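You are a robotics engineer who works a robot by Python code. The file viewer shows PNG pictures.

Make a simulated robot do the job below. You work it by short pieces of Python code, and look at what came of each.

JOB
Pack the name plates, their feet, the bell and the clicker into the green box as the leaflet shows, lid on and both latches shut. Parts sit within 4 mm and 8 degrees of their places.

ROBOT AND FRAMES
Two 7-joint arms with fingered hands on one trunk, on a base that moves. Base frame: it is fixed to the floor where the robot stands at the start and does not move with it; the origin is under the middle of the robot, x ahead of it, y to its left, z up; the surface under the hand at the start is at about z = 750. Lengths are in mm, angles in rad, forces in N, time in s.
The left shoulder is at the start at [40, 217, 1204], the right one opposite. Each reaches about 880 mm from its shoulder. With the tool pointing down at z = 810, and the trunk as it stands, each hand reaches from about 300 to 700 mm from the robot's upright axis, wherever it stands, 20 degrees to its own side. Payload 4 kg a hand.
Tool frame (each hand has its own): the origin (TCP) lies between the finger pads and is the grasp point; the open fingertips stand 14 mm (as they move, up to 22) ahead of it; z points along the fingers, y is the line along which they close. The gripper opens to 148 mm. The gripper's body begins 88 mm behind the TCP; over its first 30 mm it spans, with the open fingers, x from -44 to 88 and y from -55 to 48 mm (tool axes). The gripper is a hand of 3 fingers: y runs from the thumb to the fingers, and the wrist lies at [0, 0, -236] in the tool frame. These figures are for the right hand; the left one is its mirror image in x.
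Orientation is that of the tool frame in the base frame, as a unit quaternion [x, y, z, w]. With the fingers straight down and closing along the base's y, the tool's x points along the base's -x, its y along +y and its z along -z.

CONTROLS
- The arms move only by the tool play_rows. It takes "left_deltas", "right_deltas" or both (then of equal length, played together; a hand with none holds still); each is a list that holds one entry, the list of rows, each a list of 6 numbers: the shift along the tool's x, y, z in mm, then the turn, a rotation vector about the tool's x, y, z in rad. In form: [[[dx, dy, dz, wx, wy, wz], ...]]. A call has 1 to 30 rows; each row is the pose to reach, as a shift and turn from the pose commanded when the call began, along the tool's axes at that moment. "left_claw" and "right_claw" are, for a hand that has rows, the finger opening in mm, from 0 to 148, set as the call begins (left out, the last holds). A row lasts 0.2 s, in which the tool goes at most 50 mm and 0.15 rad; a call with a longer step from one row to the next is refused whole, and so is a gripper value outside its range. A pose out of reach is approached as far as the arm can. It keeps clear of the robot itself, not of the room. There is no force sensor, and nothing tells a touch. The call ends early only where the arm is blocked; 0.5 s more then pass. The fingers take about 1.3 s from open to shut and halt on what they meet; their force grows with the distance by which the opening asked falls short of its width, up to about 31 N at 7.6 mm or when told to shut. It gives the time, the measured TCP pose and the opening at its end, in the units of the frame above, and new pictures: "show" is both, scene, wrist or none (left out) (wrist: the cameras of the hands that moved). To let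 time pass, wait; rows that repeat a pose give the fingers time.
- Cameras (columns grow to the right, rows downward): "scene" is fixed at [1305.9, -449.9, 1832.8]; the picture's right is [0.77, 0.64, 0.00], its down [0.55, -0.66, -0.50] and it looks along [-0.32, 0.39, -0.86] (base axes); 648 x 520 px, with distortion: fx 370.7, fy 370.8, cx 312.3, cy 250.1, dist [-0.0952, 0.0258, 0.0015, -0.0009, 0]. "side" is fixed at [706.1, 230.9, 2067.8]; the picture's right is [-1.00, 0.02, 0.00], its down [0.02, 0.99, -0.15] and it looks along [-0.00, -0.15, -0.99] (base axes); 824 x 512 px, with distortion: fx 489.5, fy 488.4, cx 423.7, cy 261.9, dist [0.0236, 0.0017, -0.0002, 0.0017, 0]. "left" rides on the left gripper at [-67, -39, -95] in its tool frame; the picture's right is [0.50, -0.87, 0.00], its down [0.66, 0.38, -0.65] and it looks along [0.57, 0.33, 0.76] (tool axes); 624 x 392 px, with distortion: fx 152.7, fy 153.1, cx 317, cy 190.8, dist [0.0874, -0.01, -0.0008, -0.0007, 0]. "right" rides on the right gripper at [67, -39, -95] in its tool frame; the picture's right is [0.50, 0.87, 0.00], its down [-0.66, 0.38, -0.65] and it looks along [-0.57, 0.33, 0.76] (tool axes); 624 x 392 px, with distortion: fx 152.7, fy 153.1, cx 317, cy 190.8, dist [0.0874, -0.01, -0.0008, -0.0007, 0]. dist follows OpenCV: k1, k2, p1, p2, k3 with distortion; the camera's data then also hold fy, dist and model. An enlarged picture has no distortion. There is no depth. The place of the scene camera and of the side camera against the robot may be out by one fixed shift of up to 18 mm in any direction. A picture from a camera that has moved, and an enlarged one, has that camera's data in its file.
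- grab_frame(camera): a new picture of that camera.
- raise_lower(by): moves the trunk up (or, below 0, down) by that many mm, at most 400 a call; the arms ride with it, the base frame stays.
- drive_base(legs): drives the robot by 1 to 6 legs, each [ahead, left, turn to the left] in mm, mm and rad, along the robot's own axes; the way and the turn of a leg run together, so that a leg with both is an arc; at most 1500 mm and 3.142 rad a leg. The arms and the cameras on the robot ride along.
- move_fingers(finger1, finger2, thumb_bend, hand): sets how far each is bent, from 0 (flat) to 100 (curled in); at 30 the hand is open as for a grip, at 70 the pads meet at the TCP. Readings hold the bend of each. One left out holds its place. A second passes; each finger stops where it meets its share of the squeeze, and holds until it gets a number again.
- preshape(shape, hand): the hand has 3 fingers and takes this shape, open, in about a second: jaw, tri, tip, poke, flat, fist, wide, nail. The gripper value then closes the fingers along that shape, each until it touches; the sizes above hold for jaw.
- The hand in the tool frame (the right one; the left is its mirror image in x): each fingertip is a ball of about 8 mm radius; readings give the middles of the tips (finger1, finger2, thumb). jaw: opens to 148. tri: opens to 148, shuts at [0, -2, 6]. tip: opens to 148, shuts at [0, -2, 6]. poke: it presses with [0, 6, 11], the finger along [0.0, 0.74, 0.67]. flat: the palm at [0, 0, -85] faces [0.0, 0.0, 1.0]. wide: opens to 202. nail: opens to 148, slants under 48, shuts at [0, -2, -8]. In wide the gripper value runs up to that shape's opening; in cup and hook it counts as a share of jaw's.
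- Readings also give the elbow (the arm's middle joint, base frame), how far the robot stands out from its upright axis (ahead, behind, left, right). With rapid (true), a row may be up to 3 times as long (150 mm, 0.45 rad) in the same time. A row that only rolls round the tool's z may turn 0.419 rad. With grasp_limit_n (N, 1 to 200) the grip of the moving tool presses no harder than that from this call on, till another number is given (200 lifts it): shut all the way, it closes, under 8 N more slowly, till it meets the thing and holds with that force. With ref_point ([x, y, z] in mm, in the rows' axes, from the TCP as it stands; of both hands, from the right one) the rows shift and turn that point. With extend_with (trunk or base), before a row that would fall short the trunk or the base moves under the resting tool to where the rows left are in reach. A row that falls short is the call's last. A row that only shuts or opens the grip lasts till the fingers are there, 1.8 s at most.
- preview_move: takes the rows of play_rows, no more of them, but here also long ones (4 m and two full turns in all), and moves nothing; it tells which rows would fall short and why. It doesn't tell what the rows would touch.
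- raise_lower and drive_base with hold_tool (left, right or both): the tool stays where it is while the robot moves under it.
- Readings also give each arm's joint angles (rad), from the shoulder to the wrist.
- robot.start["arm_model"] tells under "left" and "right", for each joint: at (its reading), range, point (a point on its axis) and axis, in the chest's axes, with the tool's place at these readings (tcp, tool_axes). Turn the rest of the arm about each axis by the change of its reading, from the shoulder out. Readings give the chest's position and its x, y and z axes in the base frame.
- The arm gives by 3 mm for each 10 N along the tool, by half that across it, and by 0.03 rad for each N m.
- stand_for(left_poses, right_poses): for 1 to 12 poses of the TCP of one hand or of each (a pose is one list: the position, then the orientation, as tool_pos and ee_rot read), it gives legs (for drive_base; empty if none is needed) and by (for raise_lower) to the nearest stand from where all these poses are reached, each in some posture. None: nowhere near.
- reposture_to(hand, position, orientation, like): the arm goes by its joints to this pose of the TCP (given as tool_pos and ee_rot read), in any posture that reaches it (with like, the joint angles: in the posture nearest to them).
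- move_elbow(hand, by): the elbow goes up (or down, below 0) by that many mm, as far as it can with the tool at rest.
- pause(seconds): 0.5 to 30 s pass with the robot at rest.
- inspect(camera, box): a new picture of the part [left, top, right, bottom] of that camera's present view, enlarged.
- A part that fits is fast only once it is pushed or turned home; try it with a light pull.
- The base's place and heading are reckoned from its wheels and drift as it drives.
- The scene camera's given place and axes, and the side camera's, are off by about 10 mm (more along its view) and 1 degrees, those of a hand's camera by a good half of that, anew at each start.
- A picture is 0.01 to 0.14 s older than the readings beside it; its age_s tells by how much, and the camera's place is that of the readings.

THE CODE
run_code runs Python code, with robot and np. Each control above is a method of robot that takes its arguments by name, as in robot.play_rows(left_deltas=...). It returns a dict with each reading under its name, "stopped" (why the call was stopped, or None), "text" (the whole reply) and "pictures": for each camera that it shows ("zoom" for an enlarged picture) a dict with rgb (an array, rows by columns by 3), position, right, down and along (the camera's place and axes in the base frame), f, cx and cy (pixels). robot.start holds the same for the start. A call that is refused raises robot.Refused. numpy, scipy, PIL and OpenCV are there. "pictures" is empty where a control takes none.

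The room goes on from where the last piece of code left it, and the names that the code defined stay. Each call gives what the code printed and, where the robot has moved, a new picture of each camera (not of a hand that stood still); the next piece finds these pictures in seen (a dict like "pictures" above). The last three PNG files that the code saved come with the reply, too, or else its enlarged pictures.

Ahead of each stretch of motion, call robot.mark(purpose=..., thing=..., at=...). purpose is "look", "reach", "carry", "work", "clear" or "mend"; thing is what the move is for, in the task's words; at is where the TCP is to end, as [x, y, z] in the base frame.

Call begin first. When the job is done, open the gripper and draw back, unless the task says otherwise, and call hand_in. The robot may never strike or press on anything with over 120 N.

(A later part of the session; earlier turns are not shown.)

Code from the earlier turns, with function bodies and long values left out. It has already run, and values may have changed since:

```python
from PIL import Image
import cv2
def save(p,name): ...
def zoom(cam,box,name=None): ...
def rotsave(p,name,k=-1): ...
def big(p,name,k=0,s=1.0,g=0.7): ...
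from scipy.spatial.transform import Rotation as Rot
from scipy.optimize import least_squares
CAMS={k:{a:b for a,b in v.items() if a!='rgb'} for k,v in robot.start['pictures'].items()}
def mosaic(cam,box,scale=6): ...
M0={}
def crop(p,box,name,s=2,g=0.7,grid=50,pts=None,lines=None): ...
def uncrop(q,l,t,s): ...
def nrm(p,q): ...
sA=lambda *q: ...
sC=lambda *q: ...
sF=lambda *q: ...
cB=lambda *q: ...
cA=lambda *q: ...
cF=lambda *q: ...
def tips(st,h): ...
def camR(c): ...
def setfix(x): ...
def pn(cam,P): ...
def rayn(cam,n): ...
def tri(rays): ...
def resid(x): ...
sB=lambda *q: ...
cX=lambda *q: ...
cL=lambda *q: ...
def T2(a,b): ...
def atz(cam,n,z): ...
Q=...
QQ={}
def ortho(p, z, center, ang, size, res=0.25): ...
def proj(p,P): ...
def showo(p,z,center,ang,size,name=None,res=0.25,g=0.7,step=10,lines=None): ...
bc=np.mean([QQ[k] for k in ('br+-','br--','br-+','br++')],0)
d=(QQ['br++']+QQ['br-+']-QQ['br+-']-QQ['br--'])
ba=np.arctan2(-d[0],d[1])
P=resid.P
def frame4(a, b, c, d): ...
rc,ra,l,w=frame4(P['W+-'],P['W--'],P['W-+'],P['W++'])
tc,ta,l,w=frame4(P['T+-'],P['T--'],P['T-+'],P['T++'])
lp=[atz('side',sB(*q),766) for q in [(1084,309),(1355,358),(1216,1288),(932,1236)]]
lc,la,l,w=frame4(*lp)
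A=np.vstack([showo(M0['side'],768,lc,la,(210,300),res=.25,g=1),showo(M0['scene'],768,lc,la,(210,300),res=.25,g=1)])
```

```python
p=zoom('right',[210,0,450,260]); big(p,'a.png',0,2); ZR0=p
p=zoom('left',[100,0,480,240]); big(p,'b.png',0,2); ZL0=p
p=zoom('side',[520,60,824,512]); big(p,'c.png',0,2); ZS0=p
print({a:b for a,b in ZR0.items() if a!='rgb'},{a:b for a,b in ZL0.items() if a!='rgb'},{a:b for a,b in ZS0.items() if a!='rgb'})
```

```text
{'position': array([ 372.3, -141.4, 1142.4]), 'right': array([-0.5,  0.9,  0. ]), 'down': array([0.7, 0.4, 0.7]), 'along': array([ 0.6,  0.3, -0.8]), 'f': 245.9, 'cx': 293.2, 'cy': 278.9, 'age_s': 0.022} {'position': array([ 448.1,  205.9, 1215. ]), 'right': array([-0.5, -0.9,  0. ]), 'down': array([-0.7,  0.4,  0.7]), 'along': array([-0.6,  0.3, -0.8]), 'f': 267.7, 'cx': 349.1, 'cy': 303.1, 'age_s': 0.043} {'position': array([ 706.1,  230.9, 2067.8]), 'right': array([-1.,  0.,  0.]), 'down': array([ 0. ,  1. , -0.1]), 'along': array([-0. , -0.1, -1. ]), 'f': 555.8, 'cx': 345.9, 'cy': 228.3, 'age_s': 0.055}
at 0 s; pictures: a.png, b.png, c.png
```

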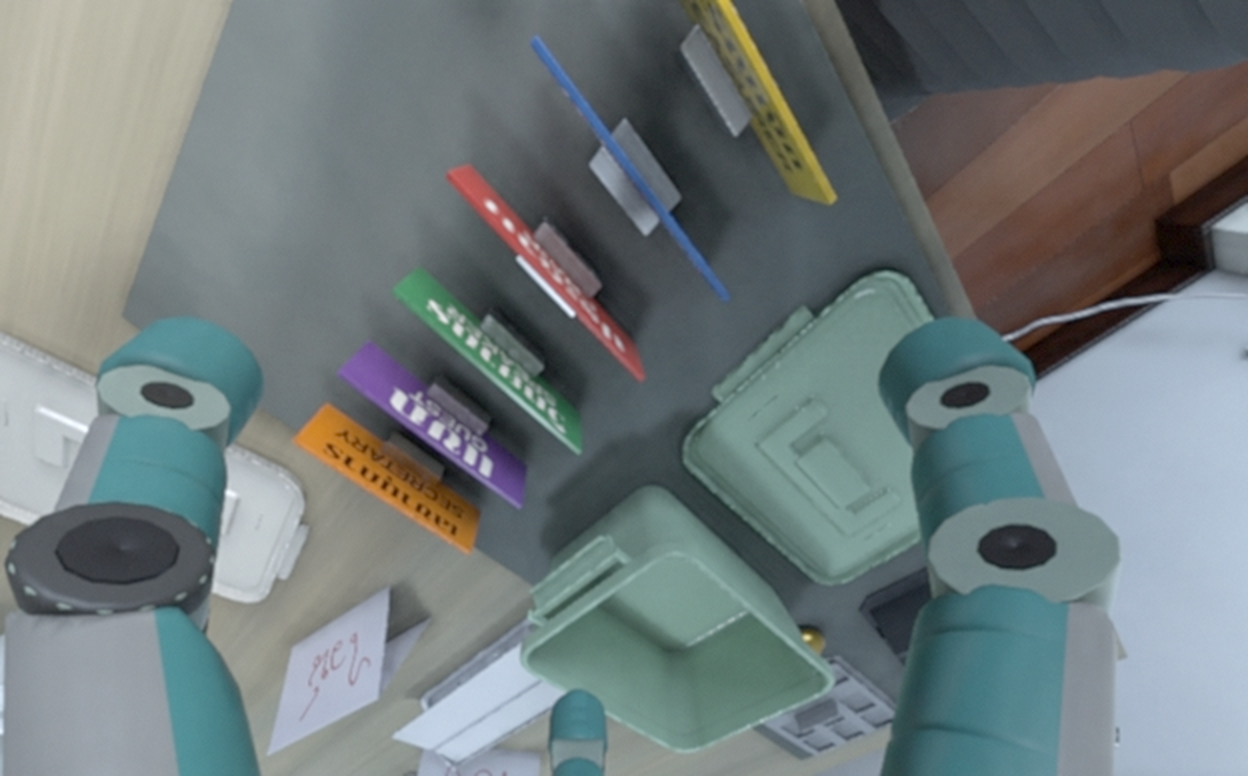

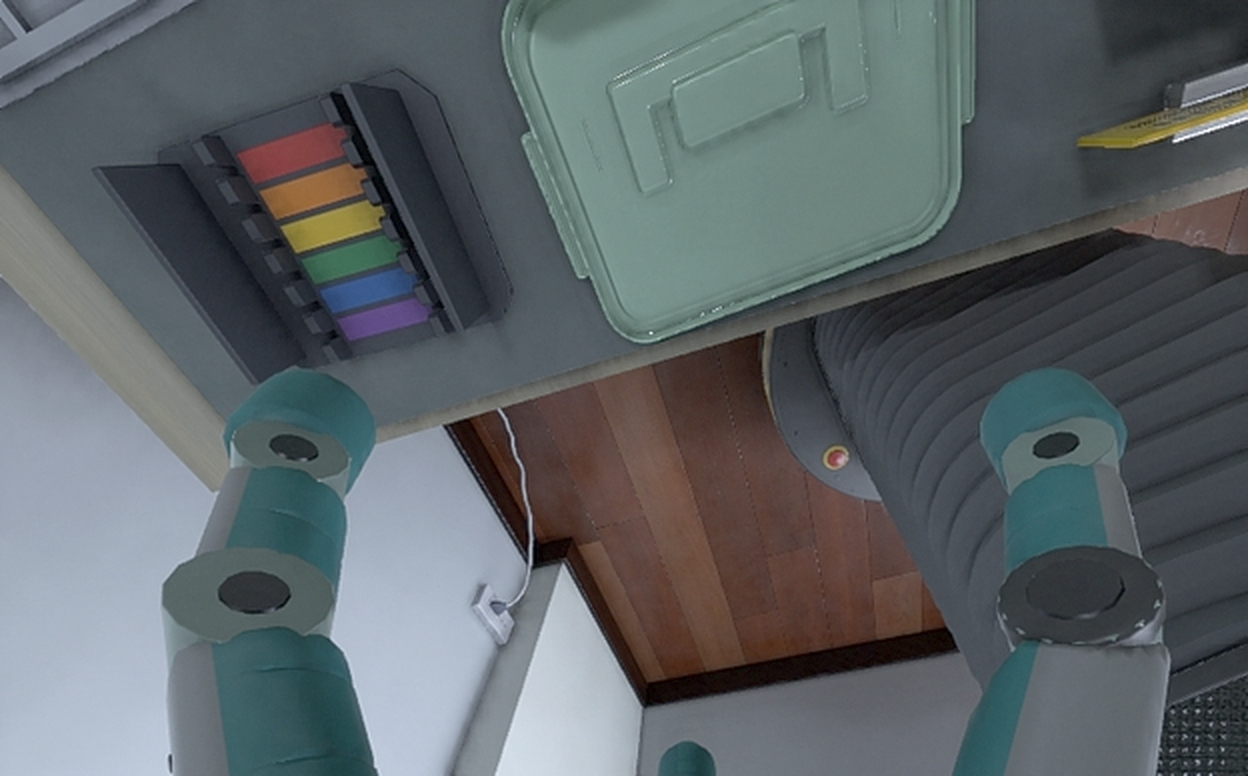

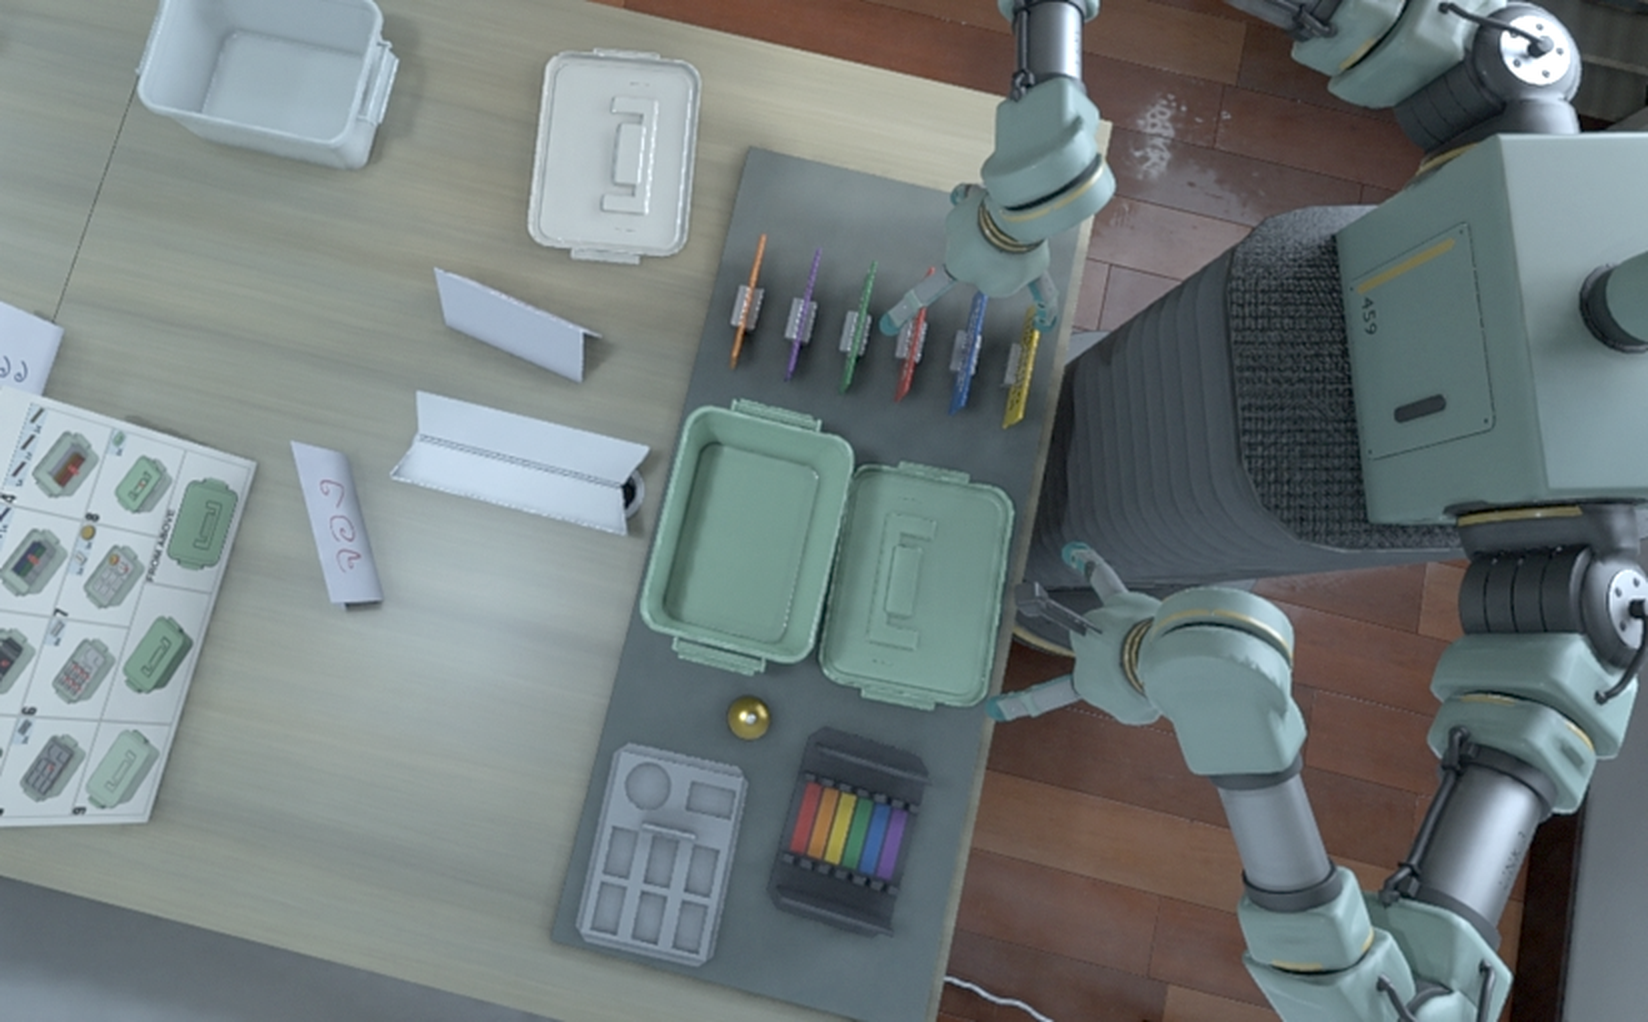

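```python
TH=np.radians(-14.6)
def Rz(a): return Rot.from_rotvec([0,0,a]).as_matrix()
def tomat(P): return np.asarray(P)@Rz(TH)
def frommat(P): return np.asarray(P)@Rz(TH).T
zs=lambda *q:nrm(ZS0,(q[0]/2,q[1]/2))
print('table near edge',tomat(atz('side',zs(1110,122),750)),tomat(atz('side',zs(938,1015),750)))
print('table left edge',tomat(atz('side',zs(0,877),750)),tomat(atz('side',zs(640,1020),750)))
print('table corner',tomat(atz('scene',cA(801,52),750)))
print('wall corner floor',tomat(atz('scene',cF(1060,620),0)),tomat(atz('scene',cF(1308,893),0)),tomat(atz('scene',cF(578,818),0)))
for z in (900,1000,1050): print('trunk top',z,atz('side',zs(1225,290),z),atz('side',zs(1250,485),z),atz('side',zs(1310,545),z),atz('scene',cF(398,262),z),atz('scene',cF(385,345),z))
for z in (200,300): print('trunk bottom',z,atz('side',zs(1065,375),z),atz('side',zs(1035,560),z),atz('side',zs(1060,655),z))
AM=robot.start['arm_model']
def fk(h,q):
    m=AM[h]; R=np.eye(3); t=np.zeros(3); pts=[]; ax=[]
    for i in range(7):
        p=R@np.array(m['point'][i])+t; a=R@np.array(m['axis'][i]); a/=np.linalg.norm(a)
        pts.append(p); ax.append(a)
        Q_=Rot.from_rotvec(a*(q[i]-m['at'][i])).as_matrix()
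        R=Q_@R; t=Q_@(t-p)+p
    return R@np.array(m['tcp'])+t, R@np.array(m['tool_axes']).T, np.array(pts), np.array(ax)
for h in ('left','right'):
    p,R,pts,ax=fk(h,robot.start[h+'_joint angles']); CA=np.array(robot.start['chest axes']).T
    print(h,CA@p+robot.start['chest position'],np.linalg.norm(pts[3]-pts[1]),np.linalg.norm(pts[5]-pts[3]))
def toolR(yaw):  # fingers down; tool y points along base direction yaw
    y=np.array([np.cos(yaw),np.sin(yaw),0]); z=np.array([0,0,-1.]); return np.array([np.cross(y,z),y,z]).T
def pose(p,R): return list(map(float,p))+list(map(float,Rot.from_matrix(R).as_quat()))
print(robot.stand_for(left_poses=[pose([731,438,790],toolR(TH+np.pi/2)),pose([505,368,820],toolR(TH-np.pi/2)),pose([641,119,830],toolR(TH))],right_poses=[pose([631,-158,820],toolR(TH)),pose([690,106,830],toolR(TH))])['text'])
print(robot.stand_for(left_poses=[pose([731,438,790],toolR(TH+np.pi/2)),pose([505,368,820],toolR(TH-np.pi/2)),pose([690,106,830],toolR(TH)),pose([631,-158,820],toolR(TH))])['text'])
```

```text
table near edge [ 264.4 -345.4  750. ] [260.  733.4 750. ]
table left edge [1311.   840.3  750. ] [578.2 816.2 750. ]
table corner [259.8 837.7 750. ]
wall corner floor [-931.8  853.1   -0. ] [-530.8  855.7    0. ] [-930.8  413.5    0. ]
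trunk top 900 [ 120.3 -134.1  900. ] [113.2  78.9 900. ] [ 56.4 142.9 900. ] [-112.   292.6  900. ] [-65.7 249.2 900. ]
trunk top 1000 [ 171.2 -103.  1000. ] [ 164.7   91.6 1000. ] [ 112.7  150.  1000. ] [  42.6  213.4 1000. ] [  84.   174.7 1000. ]
trunk top 1050 [ 196.6  -87.5 1050. ] [ 190.4   98.  1050. ] [ 140.9  153.6 1050. ] [ 120.   173.8 1050. ] [ 158.8  137.4 1050. ]
trunk bottom 200 [  53.2 -204.3  200. ] [124.7 111.3 200. ] [ 93.4 267.9 200. ]
trunk bottom 300 [  88.5 -181.1  300. ] [156.2 117.5 300. ] [126.5 265.7 300. ]
left [ 375.6  246.2 1122.2] 366.4608578011097 279.37302887393395
right [ 436.1 -103.8 1051.4] 366.45000973969303 279.3924297010262
legs: [[150.0, 375.0, 0.0], [0.0, 0.0, -0.262]]
by: -100.0
legs: [[75.0, 150.0, 0.0], [0.0, 0.0, -1.047]]
by: -300.0
at 0 s; pictures: scene, side
```

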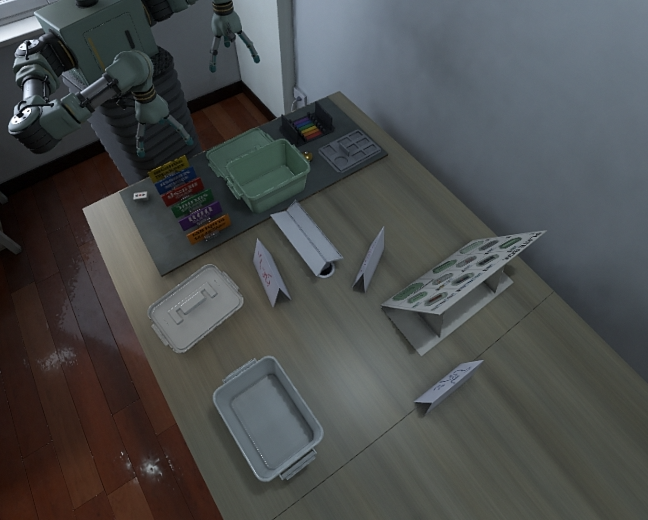

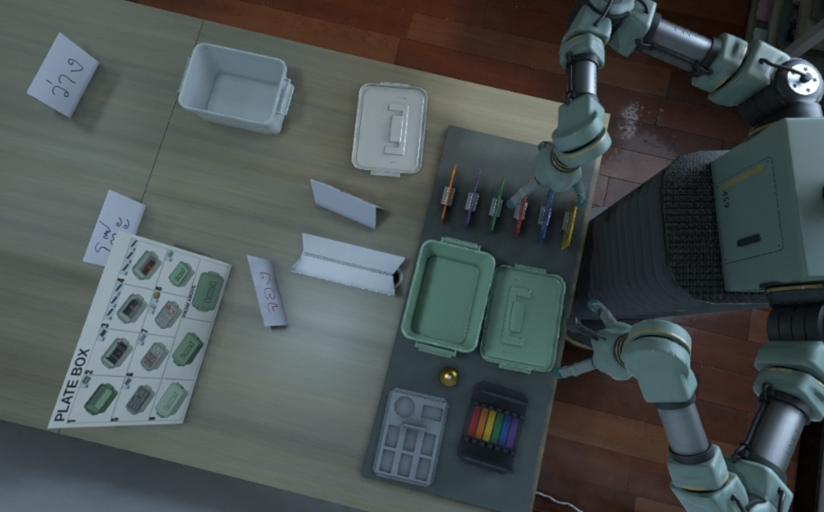

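```python
def rayh(p,q):
    R=camR(p); n=nrm(p,q); d=R@np.array([n[0],n[1],1.]); return np.array(p['position']),d/np.linalg.norm(d)
def hz(ray,z): C,d=ray; return C+d*(z-C[2])/d[2]
for q in [(470,420),(540,545),(572,540),(648,682),(945,628)]: print(q,tomat(hz(rayh(ZL0,(q[0]/2,q[1]/2)),0)))
print(tomat(hz(rayh(ZL0,(218/2,490/2)),750)))
def ik(h,p,R,q0,w=0.0):
    lo,hi=np.array(AM[h]['range']).T
    def f(q):
        pp,RR,_,_=fk(h,q); return np.r_[pp-p,200*Rot.from_matrix(RR@R.T).as_rotvec(),(q-q0)*0.3]
    s=least_squares(f,np.clip(q0,lo+.02,hi-.02),bounds=(lo+.01,hi-.01),max_nfev=60)
    return s.x,np.linalg.norm(s.fun[:6])
def test(stand,zc,h,seq,q0=None):
    a0,b0,hd=stand; q=np.array(robot.start[h+'_joint angles']) if q0 is None else q0
    for nm,p,yaw in seq:
        pc=(np.array(p)-[a0,b0,zc])@Rz(hd)-[5.5,0,0]; q,e=ik(h,pc,toolR(yaw-hd),q)
        el=Rz(hd)@fk(h,q)[2][3]+[a0,b0,zc]
        print(h,nm,np.round(q,2).tolist(),round(e,1),el)
d2r=np.radians
for stand in [(45,260,d2r(3))]:
    test(stand,1150,'left',[('x',(420,480,950),d2r(100)),('x',(420,480,950),d2r(180)),('rack',(401,484,815),d2r(267)),('x',(500,400,950),d2r(180)),('rackin',(590,357,817),d2r(90)),('fin',(597,608,785),d2r(90)),('trayin',(590,250,855),d2r(90)),('bell',(538,470,775),d2r(90)),('bellin',(622,209,850),d2r(90))])
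    test(stand,1150,'right',[('x',(500,0,900),d2r(90)),('green',(519,0,820),d2r(180)),('greenin',(600,277,830),d2r(180)),('yel',(321,0,820),d2r(180)),('ora',(651,0,820),d2r(180)),('foot',(636,345,850),d2r(180))])
    test(stand,1150,'right',[('x',(500,0,900),d2r(90)),('green',(519,0,820),d2r(0)),('greenin',(600,277,830),d2r(0)),('purin',(640,277,830),d2r(0)),('yel',(321,0,820),d2r(0)),('ora',(651,0,820),d2r(0)),('foot',(636,345,850),d2r(0))])
```

```text
(470, 420) [ 53.7 946.6   0. ]
(540, 545) [-306.   947.5    0. ]
(572, 540) [-314.2  856.6    0. ]
(648, 682) [-919.5  846.     0. ]
(945, 628) [-924.9 -127.9    0. ]
[259.5 826.4 750. ]
left x [1.63, 0.84, -1.53, 2.22, -2.13, 1.98, -0.71] 0.0 [ 320.6  742.4 1170.3]
left x [1.44, 0.82, -1.28, 2.22, -2.31, 2.23, 0.55] 0.0 [ 325.2  737.5 1125.5]
left rack [0.85, 0.78, -1.03, 2.24, -2.85, 2.37, 1.84] 0.0 [276.4 726.6 981.3]
left x [1.45, 0.52, -1.29, 1.88, -2.44, 2.28, 0.46] 0.0 [ 390.   650.2 1119.8]
left rackin [1.37, 0.3, -1.57, 1.37, -2.3, 1.79, -1.11] 0.0 [ 414.5  576.4 1082.7]
left fin [1.32, 0.73, -1.56, 1.28, -2.19, 1.64, -1.56] 0.0 [ 339.7  713.2 1080.4]
left trayin [1.44, 0.05, -1.56, 1.2, -2.28, 1.86, -1.06] 0.0 [ 432.   483.4 1105.3]
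left bell [1.28, 0.63, -1.58, 1.65, -2.33, 1.69, -1.09] 0.0 [ 358.8  682.4 1062.3]
left bellin [1.44, -0.15, -1.56, 0.83, -2.26, 1.82, -1.22] 0.0 [ 426.4  412.4 1106.6]
right x [1.47, 0.98, -1.49, 1.99, -2.25, 1.94, 2.0] 0.0 [ 334.  -228.9 1130.6]
right green [1.47, 0.92, -1.75, 1.87, -2.19, 1.61, 0.54] 0.0 [ 347.6 -215.3 1121.1]
right greenin [1.47, 0.15, -1.69, 1.24, -2.14, 1.7, 0.63] 0.0 [ 455.3   38.7 1110.3]
right yel [1.45, 1.16, -1.89, 2.5, -2.37, 1.62, 0.95] 16.1 [ 278.4 -268.8 1120.5]
right ora [1.48, 0.65, -1.74, 1.22, -2.04, 1.6, 0.15] 0.0 [ 409.  -134.8 1118.9]
right foot [1.5, -0.13, -1.71, 0.76, -2.04, 1.72, 0.41] 0.0 [ 443.8  140.3 1122.8]
right x [1.47, 0.98, -1.49, 1.99, -2.25, 1.94, 2.0] 0.0 [ 334.  -228.9 1130.6]
right green [0.84, 0.79, -0.78, 1.8, -2.85, 2.4, 2.99] 18.6 [ 320.5 -188.7  986. ]
right greenin [1.25, -0.03, -1.09, 0.8, -2.85, 2.28, 2.99] 46.7 [ 439.   101.8 1050.7]
right purin [1.3, -0.13, -1.05, 0.53, -2.85, 2.12, 2.99] 29.9 [ 436.8  137.1 1071.8]
right yel [0.12, 0.94, -0.13, 2.47, -2.85, 2.57, 2.99] 47.4 [ 163.1 -244.   937. ]
right ora [1.09, 0.57, -0.92, 1.22, -2.85, 2.19, 2.9] 0.0 [ 393.4 -115.2 1019.2]
right foot [1.43, -0.39, -0.94, 0.11, -2.85, 1.93, 2.99] 22.2 [ 409.8  223.4 1122.4]
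at 0 s; pictures: none, as the robot has not moved
```

```python
def TR(st,h): return np.array(st[h+'_tool_pos']),Rot.from_quat(st[h+'_ee_rot']).as_matrix()
p0,R0=TR(robot.start,'left')
er=np.array([-np.sqrt(3)/2,.5,0]); et=np.array([.5,np.sqrt(3)/2,0])
for nm,a,b in [('j2cap',sF(365,880),cF(1112,175)),('j3cap',sF(240,910),cF(1158,269)),('base',sF(605,850),cF(1025,38)),('tip',sF(198,970),cF(1187,314))]:
    p,e=T2(a,b); t=(p-p0)@R0; print(nm,t,'r',round(t@er,1),'t',round(t@et,1),round(e,1))
for nm,a,b in [('j2cap',sF(676,252),cF(798,232)),('j3cap',sF(601,183),cF(792,340)),('base',sF(830,385),cF(820,72)),('tip',sF(600,155),cF(779,394))]:
    p,e=T2(a,b); t=(p-p0)@R0; print(nm,t,round(e,1))
crop(M0['side'],[500,380,800,800],'a.png',3.5,grid=20)
crop(M0['scene'],[480,1150,760,1370],'b.png',5,grid=20)
crop(M0['scene'],[90,990,240,1110],'c.png',7,grid=20)
```

```text
j2cap [-61.   25.8 -46.3] r 65.7 t -8.1 0.1
j3cap [-71.1  31.8 -14.8] r 77.5 t -8.0 0.1
base [-37.   19.  -85.3] r 41.6 t -2.0 5.4
tip [-72.2  41.8   5.9] r 83.4 t 0.1 1.3
j2cap [ -7.8 -66.8 -46.6] 1.8
j3cap [ -7.5 -79.2 -14.5] 0.8
base [ -3.5 -44.  -88.5] 5.2
tip [ -0.4 -84.9   5.6] 0.7
at 0 s; pictures: a.png, b.png, c.png
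```

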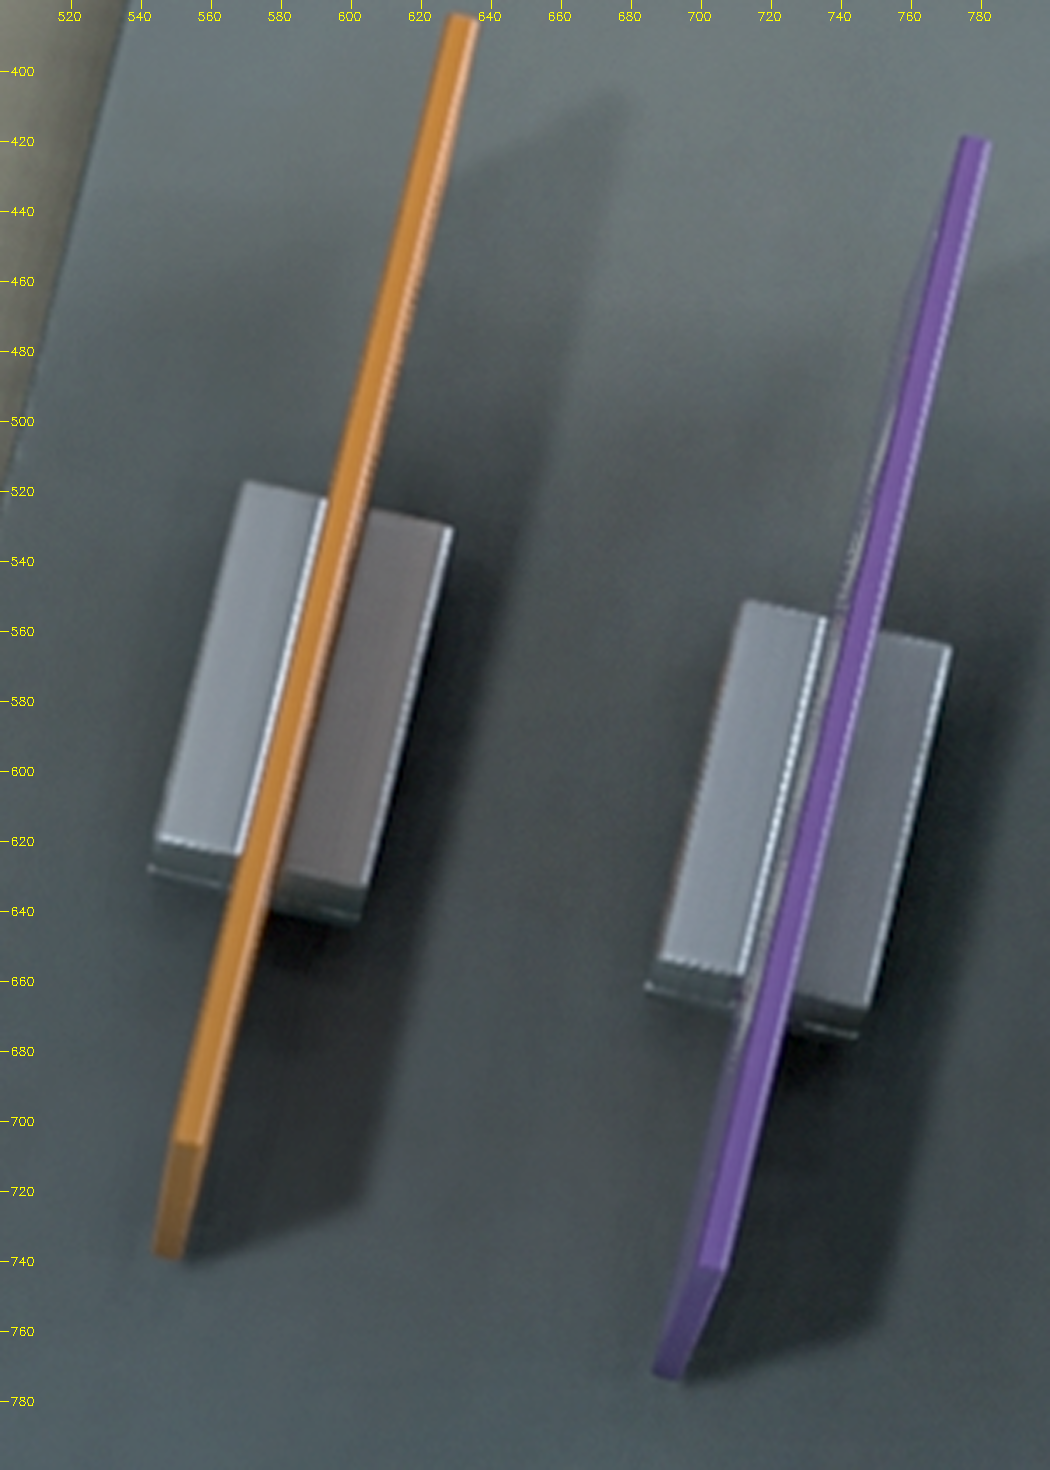

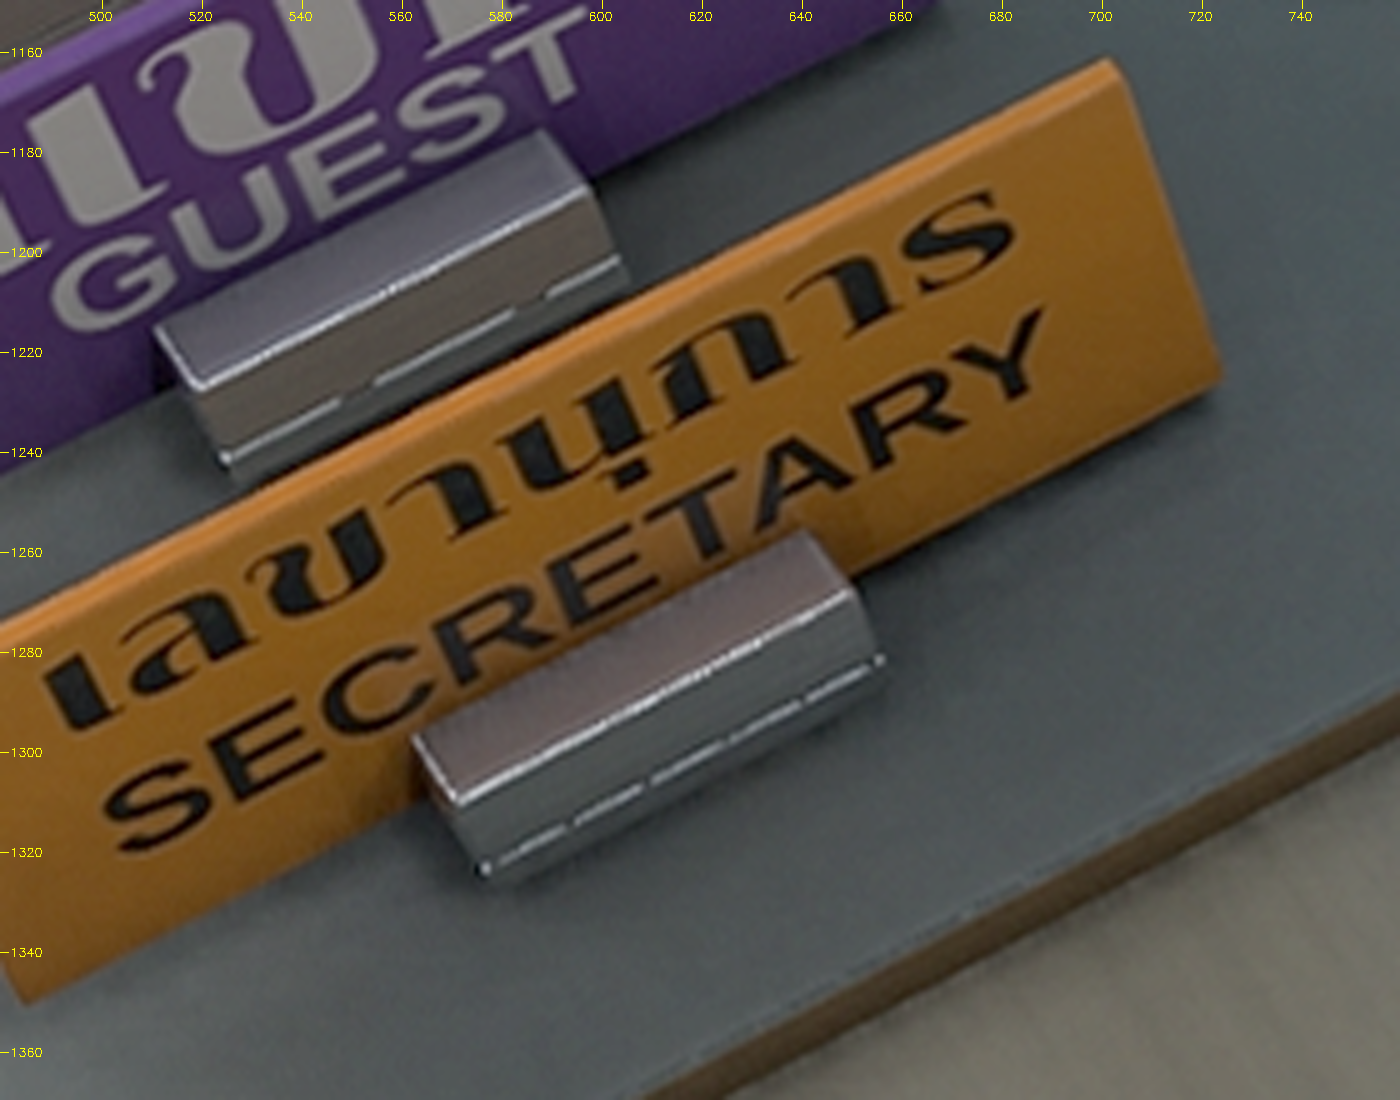

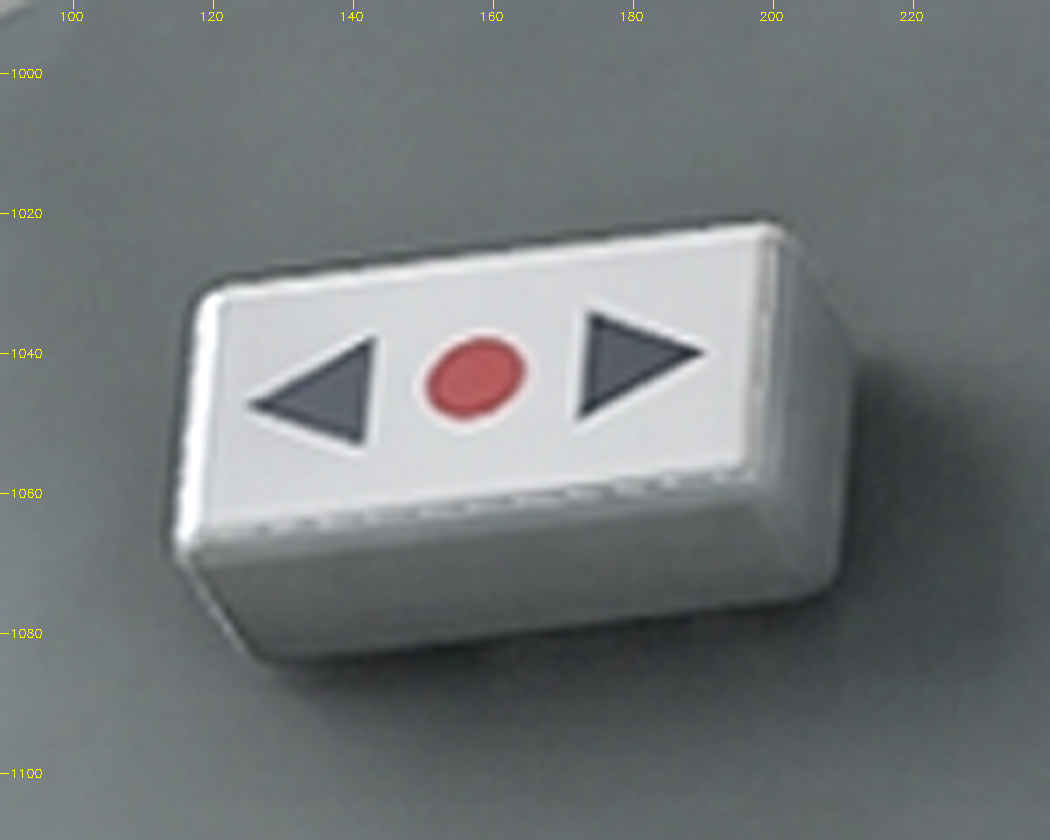

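```python
for q in [(410,300),(447,440),(483,540),(515,630),(545,710),(575,800),(603,895),(630,980),(680,1110),(698,1165)]:
    C,d=rayn('scene',cF(*q)); h=d[:2]/np.linalg.norm(d[:2]); n=np.array([h[1],-h[0]]); s=-(C[:2]-[100,100])@h/np.linalg.norm(d[:2])
    print(round(C[:2]@n,1),round((C+s*d)[2]),end='; ')
print(n)
for q in [(0,245),(20,330),(50,400),(130,450)]:
    C,d=rayn('scene',cB(*q)); h=d[:2]/np.linalg.norm(d[:2]); n=np.array([h[1],-h[0]]); s=-(C[:2])@h/np.linalg.norm(d[:2])
    print(round(C[:2]@n,1),round((C+s*d)[2]),end='; ')
print(n)
stand=(38,300,0.)
test(stand,1170,'left',[('x',(420,480,950),d2r(100)),('x',(420,480,950),d2r(180)),('rack',(401,484,815),d2r(267)),('x',(500,400,950),d2r(180)),('rackin',(590,357,817),d2r(90)),('rackup',(590,357,960),d2r(90)),('fin',(597,608,785),d2r(90)),('trayin',(590,250,855),d2r(90)),('bell',(538,470,775),d2r(90)),('bellin',(622,209,850),d2r(90)),('lid',(410,277,770),d2r(180))])
test(stand,1170,'right',[('x',(500,0,900),d2r(90)),('green',(519,0,820),d2r(180)),('greenin',(600,277,830),d2r(180)),('yel',(321,0,820),d2r(180)),('yelup',(321,0,920),d2r(180)),('yelfoot',(321,0,775),d2r(180)),('ora',(651,0,820),d2r(180)),('orafoot',(651,0,775),d2r(180)),('foot',(636,345,850),d2r(180)),('x',(585,0,820),d2r(270)),('pur',(585,0,820),d2r(360)),('purin',(640,277,830),d2r(360)),])
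```

```text
209.0 1044; 204.8 986; 205.4 941; 205.8 898; 206.8 857; 206.4 810; 204.4 758; 203.3 708; 205.7 624; 205.2 587; [0.5 0.9]
-173.7 652; -186.6 608; -192.8 566; -175.8 517; [0.2 1. ]
left x [1.57, 0.78, -1.53, 2.24, -2.18, 1.96, -0.58] 0.0 [ 352.6  752.3 1174.7]
left x [1.37, 0.76, -1.26, 2.24, -2.39, 2.25, 0.65] 0.0 [ 354.2  745.8 1124.5]
left rack [0.86, 0.74, -1.12, 2.23, -2.85, 2.3, 2.0] 0.0 [301.5 740.9 994.2]
left x [1.43, 0.49, -1.34, 1.86, -2.42, 2.21, 0.58] 0.0 [ 407.4  660.2 1133.3]
left rackin [1.36, 0.27, -1.61, 1.31, -2.27, 1.72, -1.03] 0.0 [ 425.1  582.4 1095.8]
left rackup [1.62, 0.29, -1.57, 1.38, -2.16, 1.94, -1.1] 0.0 [ 431.1  590.4 1188.8]
left fin [1.31, 0.73, -1.62, 1.32, -2.17, 1.57, -1.42] 0.0 [ 355.   736.8 1095.3]
left trayin [1.43, -0.01, -1.61, 1.09, -2.23, 1.78, -1.02] 0.0 [ 434.3  483.7 1120.6]
left bell [1.28, 0.59, -1.64, 1.63, -2.31, 1.62, -0.98] 0.0 [ 379.2  693.8 1077.8]
left bellin [1.42, -0.23, -1.6, 0.64, -2.2, 1.76, -1.24] 0.0 [ 417.3  402.  1119.3]
left lid [1.04, 0.19, -1.5, 1.85, -2.77, 2.06, 0.91] 0.0 [389.3 555.6 990.9]
right x [1.44, 0.97, -1.51, 1.89, -2.25, 1.88, 1.89] 0.0 [ 301.8 -202.2 1143.8]
right green [1.43, 0.9, -1.75, 1.75, -2.17, 1.56, 0.42] 0.0 [ 319.4 -185.7 1132.2]
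right greenin [1.44, 0.16, -1.7, 1.2, -2.14, 1.66, 0.56] 0.0 [ 434.5   54.3 1119.1]
right yel [1.35, 1.23, -1.83, 2.47, -2.47, 1.61, 0.83] 0.0 [ 218.3 -251.2 1129.8]
right yelup [1.63, 1.27, -1.72, 2.5, -2.16, 1.82, 0.66] 9.7 [ 210.8 -256.8 1175. ]
right yelfoot [1.23, 1.19, -1.87, 2.39, -2.56, 1.51, 0.87] 0.0 [ 224.3 -245.2 1108.6]
right ora [1.4, 0.58, -1.65, 1.04, -2.09, 1.62, -0.02] 0.0 [ 389.2  -93.7 1115.6]
right orafoot [1.32, 0.55, -1.63, 0.95, -2.09, 1.54, -0.03] 0.0 [ 389.9  -81.6 1088.5]
right foot [1.44, -0.12, -1.65, 0.74, -2.14, 1.73, 0.33] 0.0 [ 428.8  155.5 1123.7]
right x [1.51, 0.75, -1.86, 1.44, -2.0, 1.47, -1.3] 0.0 [ 358.5 -145.5 1145.7]
right pur [1.72, 0.67, -2.25, 1.44, -1.68, 1.19, -2.8] 0.0 [ 373.4 -125.3 1196.9]
right purin [1.6, 0.01, -2.13, 0.92, -1.57, 1.37, -2.7] 0.0 [ 438.5  105.4 1166.9]
at 0 s; pictures: none, as the robot has not moved
```

```python
ST=dict(robot.start)
LOG=[]
def upd(r):
    for k,v in r.items():
        if k not in('pictures',): ST[k]=v
    if r.get('stopped'): print('STOPPED:',r['stopped'])
    return r
D=frommat([38,300,0])[:2]-np.array([-0.8,4.3]); th=TH-0.001
v=Rz(-th/2-0.001)[:2,:2]@D/np.sinc(th/2/np.pi)
print(v,th)
robot.mark(purpose='reach',thing='rack',at=[float(x) for x in frommat([417,547,1120])])
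r=upd(robot.drive_base(legs=[[float(v[0]),float(v[1]),float(th)]]))
print(r['text'])
print(tomat([*ST['robot x, y, heading'][:2],0]))
```

```text
[ 77.5 289.3] -0.25581807079117214
t: 2.6
left_tool_pos: [544.1, 418.0, 1119.6]
left_ee_rot: [0.127, 0.992, -0.001, -0.002]
left_opening: 147.9
left_shape: jaw
left_bend: [30.0, 30.0, 30.0]
left_fingertips: [[-71.3, 41.3, 6.4], [71.2, 40.4, 6.0], [0.6, -82.2, 6.0]]
left_joint angles: [1.958, 0.941, -1.513, 2.14, -1.941, 2.182, -1.094]
left_elbow: [491.9, 684.1, 1295.7]
right_tool_pos: [511.7, 63.3, 1048.5]
right_ee_rot: [0.129, 0.992, 0.0, -0.002]
right_opening: 147.9
right_shape: jaw
right_bend: [30.0, 30.0, 30.0]
right_fingertips: [[70.9, 41.0, 5.7], [-71.2, 40.5, 5.7], [-0.1, -82.1, 6.2]]
right_joint angles: [1.648, 0.515, -1.398, 1.939, -2.189, 2.168, 2.258]
right_elbow: [377.7, -179.4, 1234.1]
trunk travel left (down, up): [-375.0, 131.0]
robot x, y, heading: [109.9, 272.9, -0.261]
stands out: [524.0, 276.0, 562.0, 433.0]
chest position: [118.4, 274.3, 1203.4]
chest axes: [[0.9669, -0.2552, -0.0047], [0.2552, 0.9669, -0.002], [0.005, 0.0007, 1.0]]
[ 37.6 291.8   0. ]
at 3 s; pictures: scene, right, left, side
```

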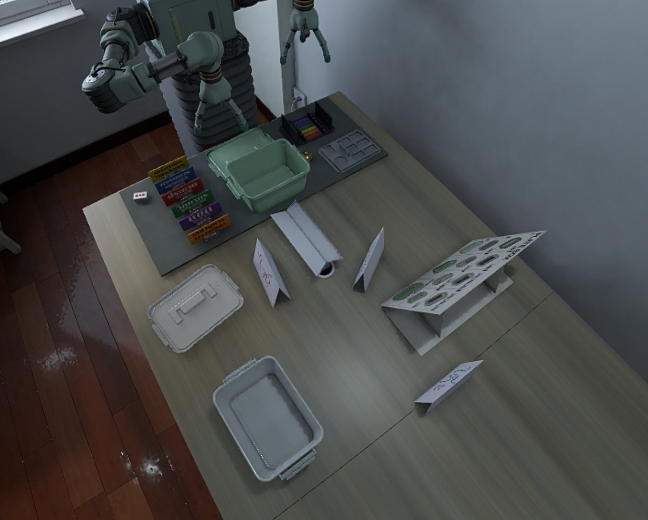

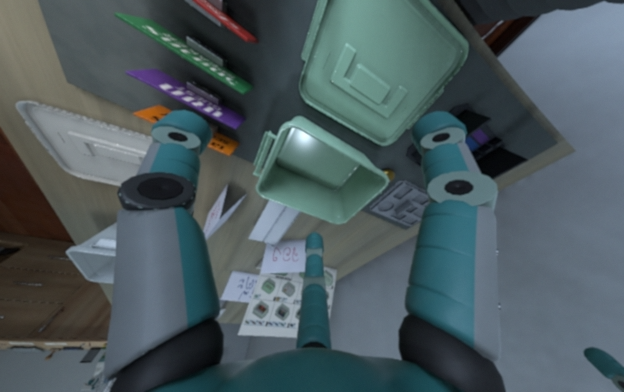

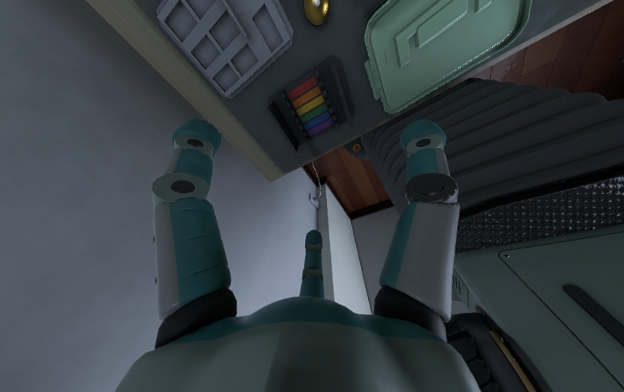

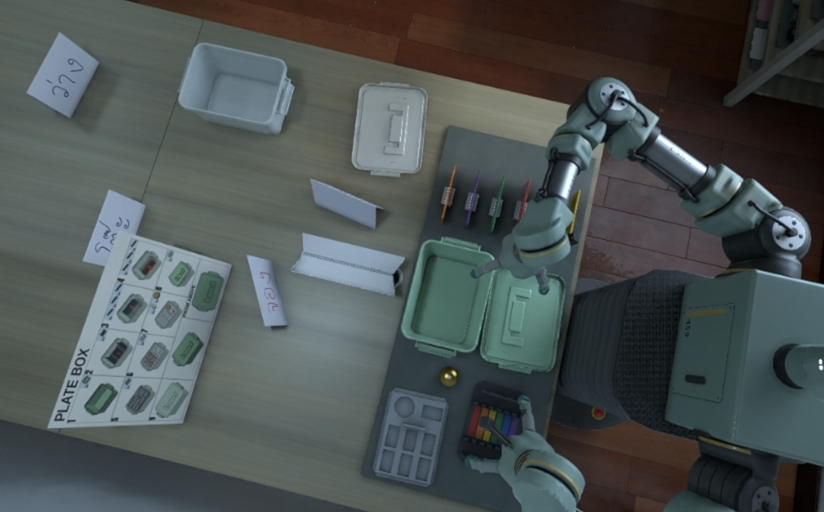

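```python
def snap(cam,P,half=None):
    # enlarged picture of a fixed camera round the room point P
    c=CAMS[cam]; n=pn(cam,P); r2=n@n; k=c['dist']; n=n*(1+k[0]*r2+k[1]*r2*r2)
    u,v=n*c['f']+[c['cx'],c['cy']]; W,H={'side':(824,512),'scene':(648,520)}[cam]
    hw=W/12 if half is None else half; hh=hw*H/W
    u=np.clip(u,hw,W-hw); v=np.clip(v,hh,H-hh)
    p=zoom(cam,[int(u-hw),int(v-hh),int(u+hw),int(v+hh)]); p['cam']=cam; return p
def gam(a,g=0.7): return np.ascontiguousarray(np.clip(255*(np.asarray(a)/255.)**g*1.15,0,255).astype(np.uint8))
def fingerfeat(st,h):
    # open hand: joint caps in tool frame
    out={}
    for i,nm in enumerate(['f1','f2','th']):
        t=np.array(st[h+'_fingertips'][i]); er=np.r_[t[:2]/np.linalg.norm(t[:2]),0]; et=np.array([-er[1],er[0],0])
        for s in (1,-1):
            out[nm+'j2%+d'%s]=er*66.2+et*8*s+[0,0,-46.4]; out[nm+'j3%+d'%s]=er*78.3+et*7.8*s+[0,0,-14.7]
    return out
def tile(p,P,size=60,s=3,pts=None):
    q=proj(p,P); l,t=int(q[0]-size),int(q[1]-size)
    M=np.array([[s,0,(-l+.5)*s-.5],[0,s,(-t+.5)*s-.5]]); a=gam(cv2.warpAffine(p['rgb'],M,(2*size*s,2*size*s),flags=cv2.INTER_CUBIC))
    if pts is not None:
        for w in proj(p,np.array(pts)): cv2.circle(a,(int((M[0,0]*w[0]+M[0,2])*16),int((M[1,1]*w[1]+M[1,2])*16)),48,(255,0,255),1,cv2.LINE_AA,4)
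    return a,(l,t,s)
S1=dict(ST); TL={}; rows=[]
for h in ('right','left'):
    p0,R0=TR(ST,h); F=fingerfeat(ST,h)
    for cam in ('side','scene'):
        row=[]
        for nm in ('f1','f2','th'):
            pts=[p0+R0@v for k,v in F.items() if k.startswith(nm)]
            c=np.mean(pts,0); p=snap(cam,c); a,info=tile(p,c,65,3,pts); TL[h,cam,nm]=(p,info); row.append(a)
        rows.append(np.hstack(row))
Image.fromarray(np.vstack(rows)).save('a.png')
```

```text
at 3 s; pictures: a.png
```

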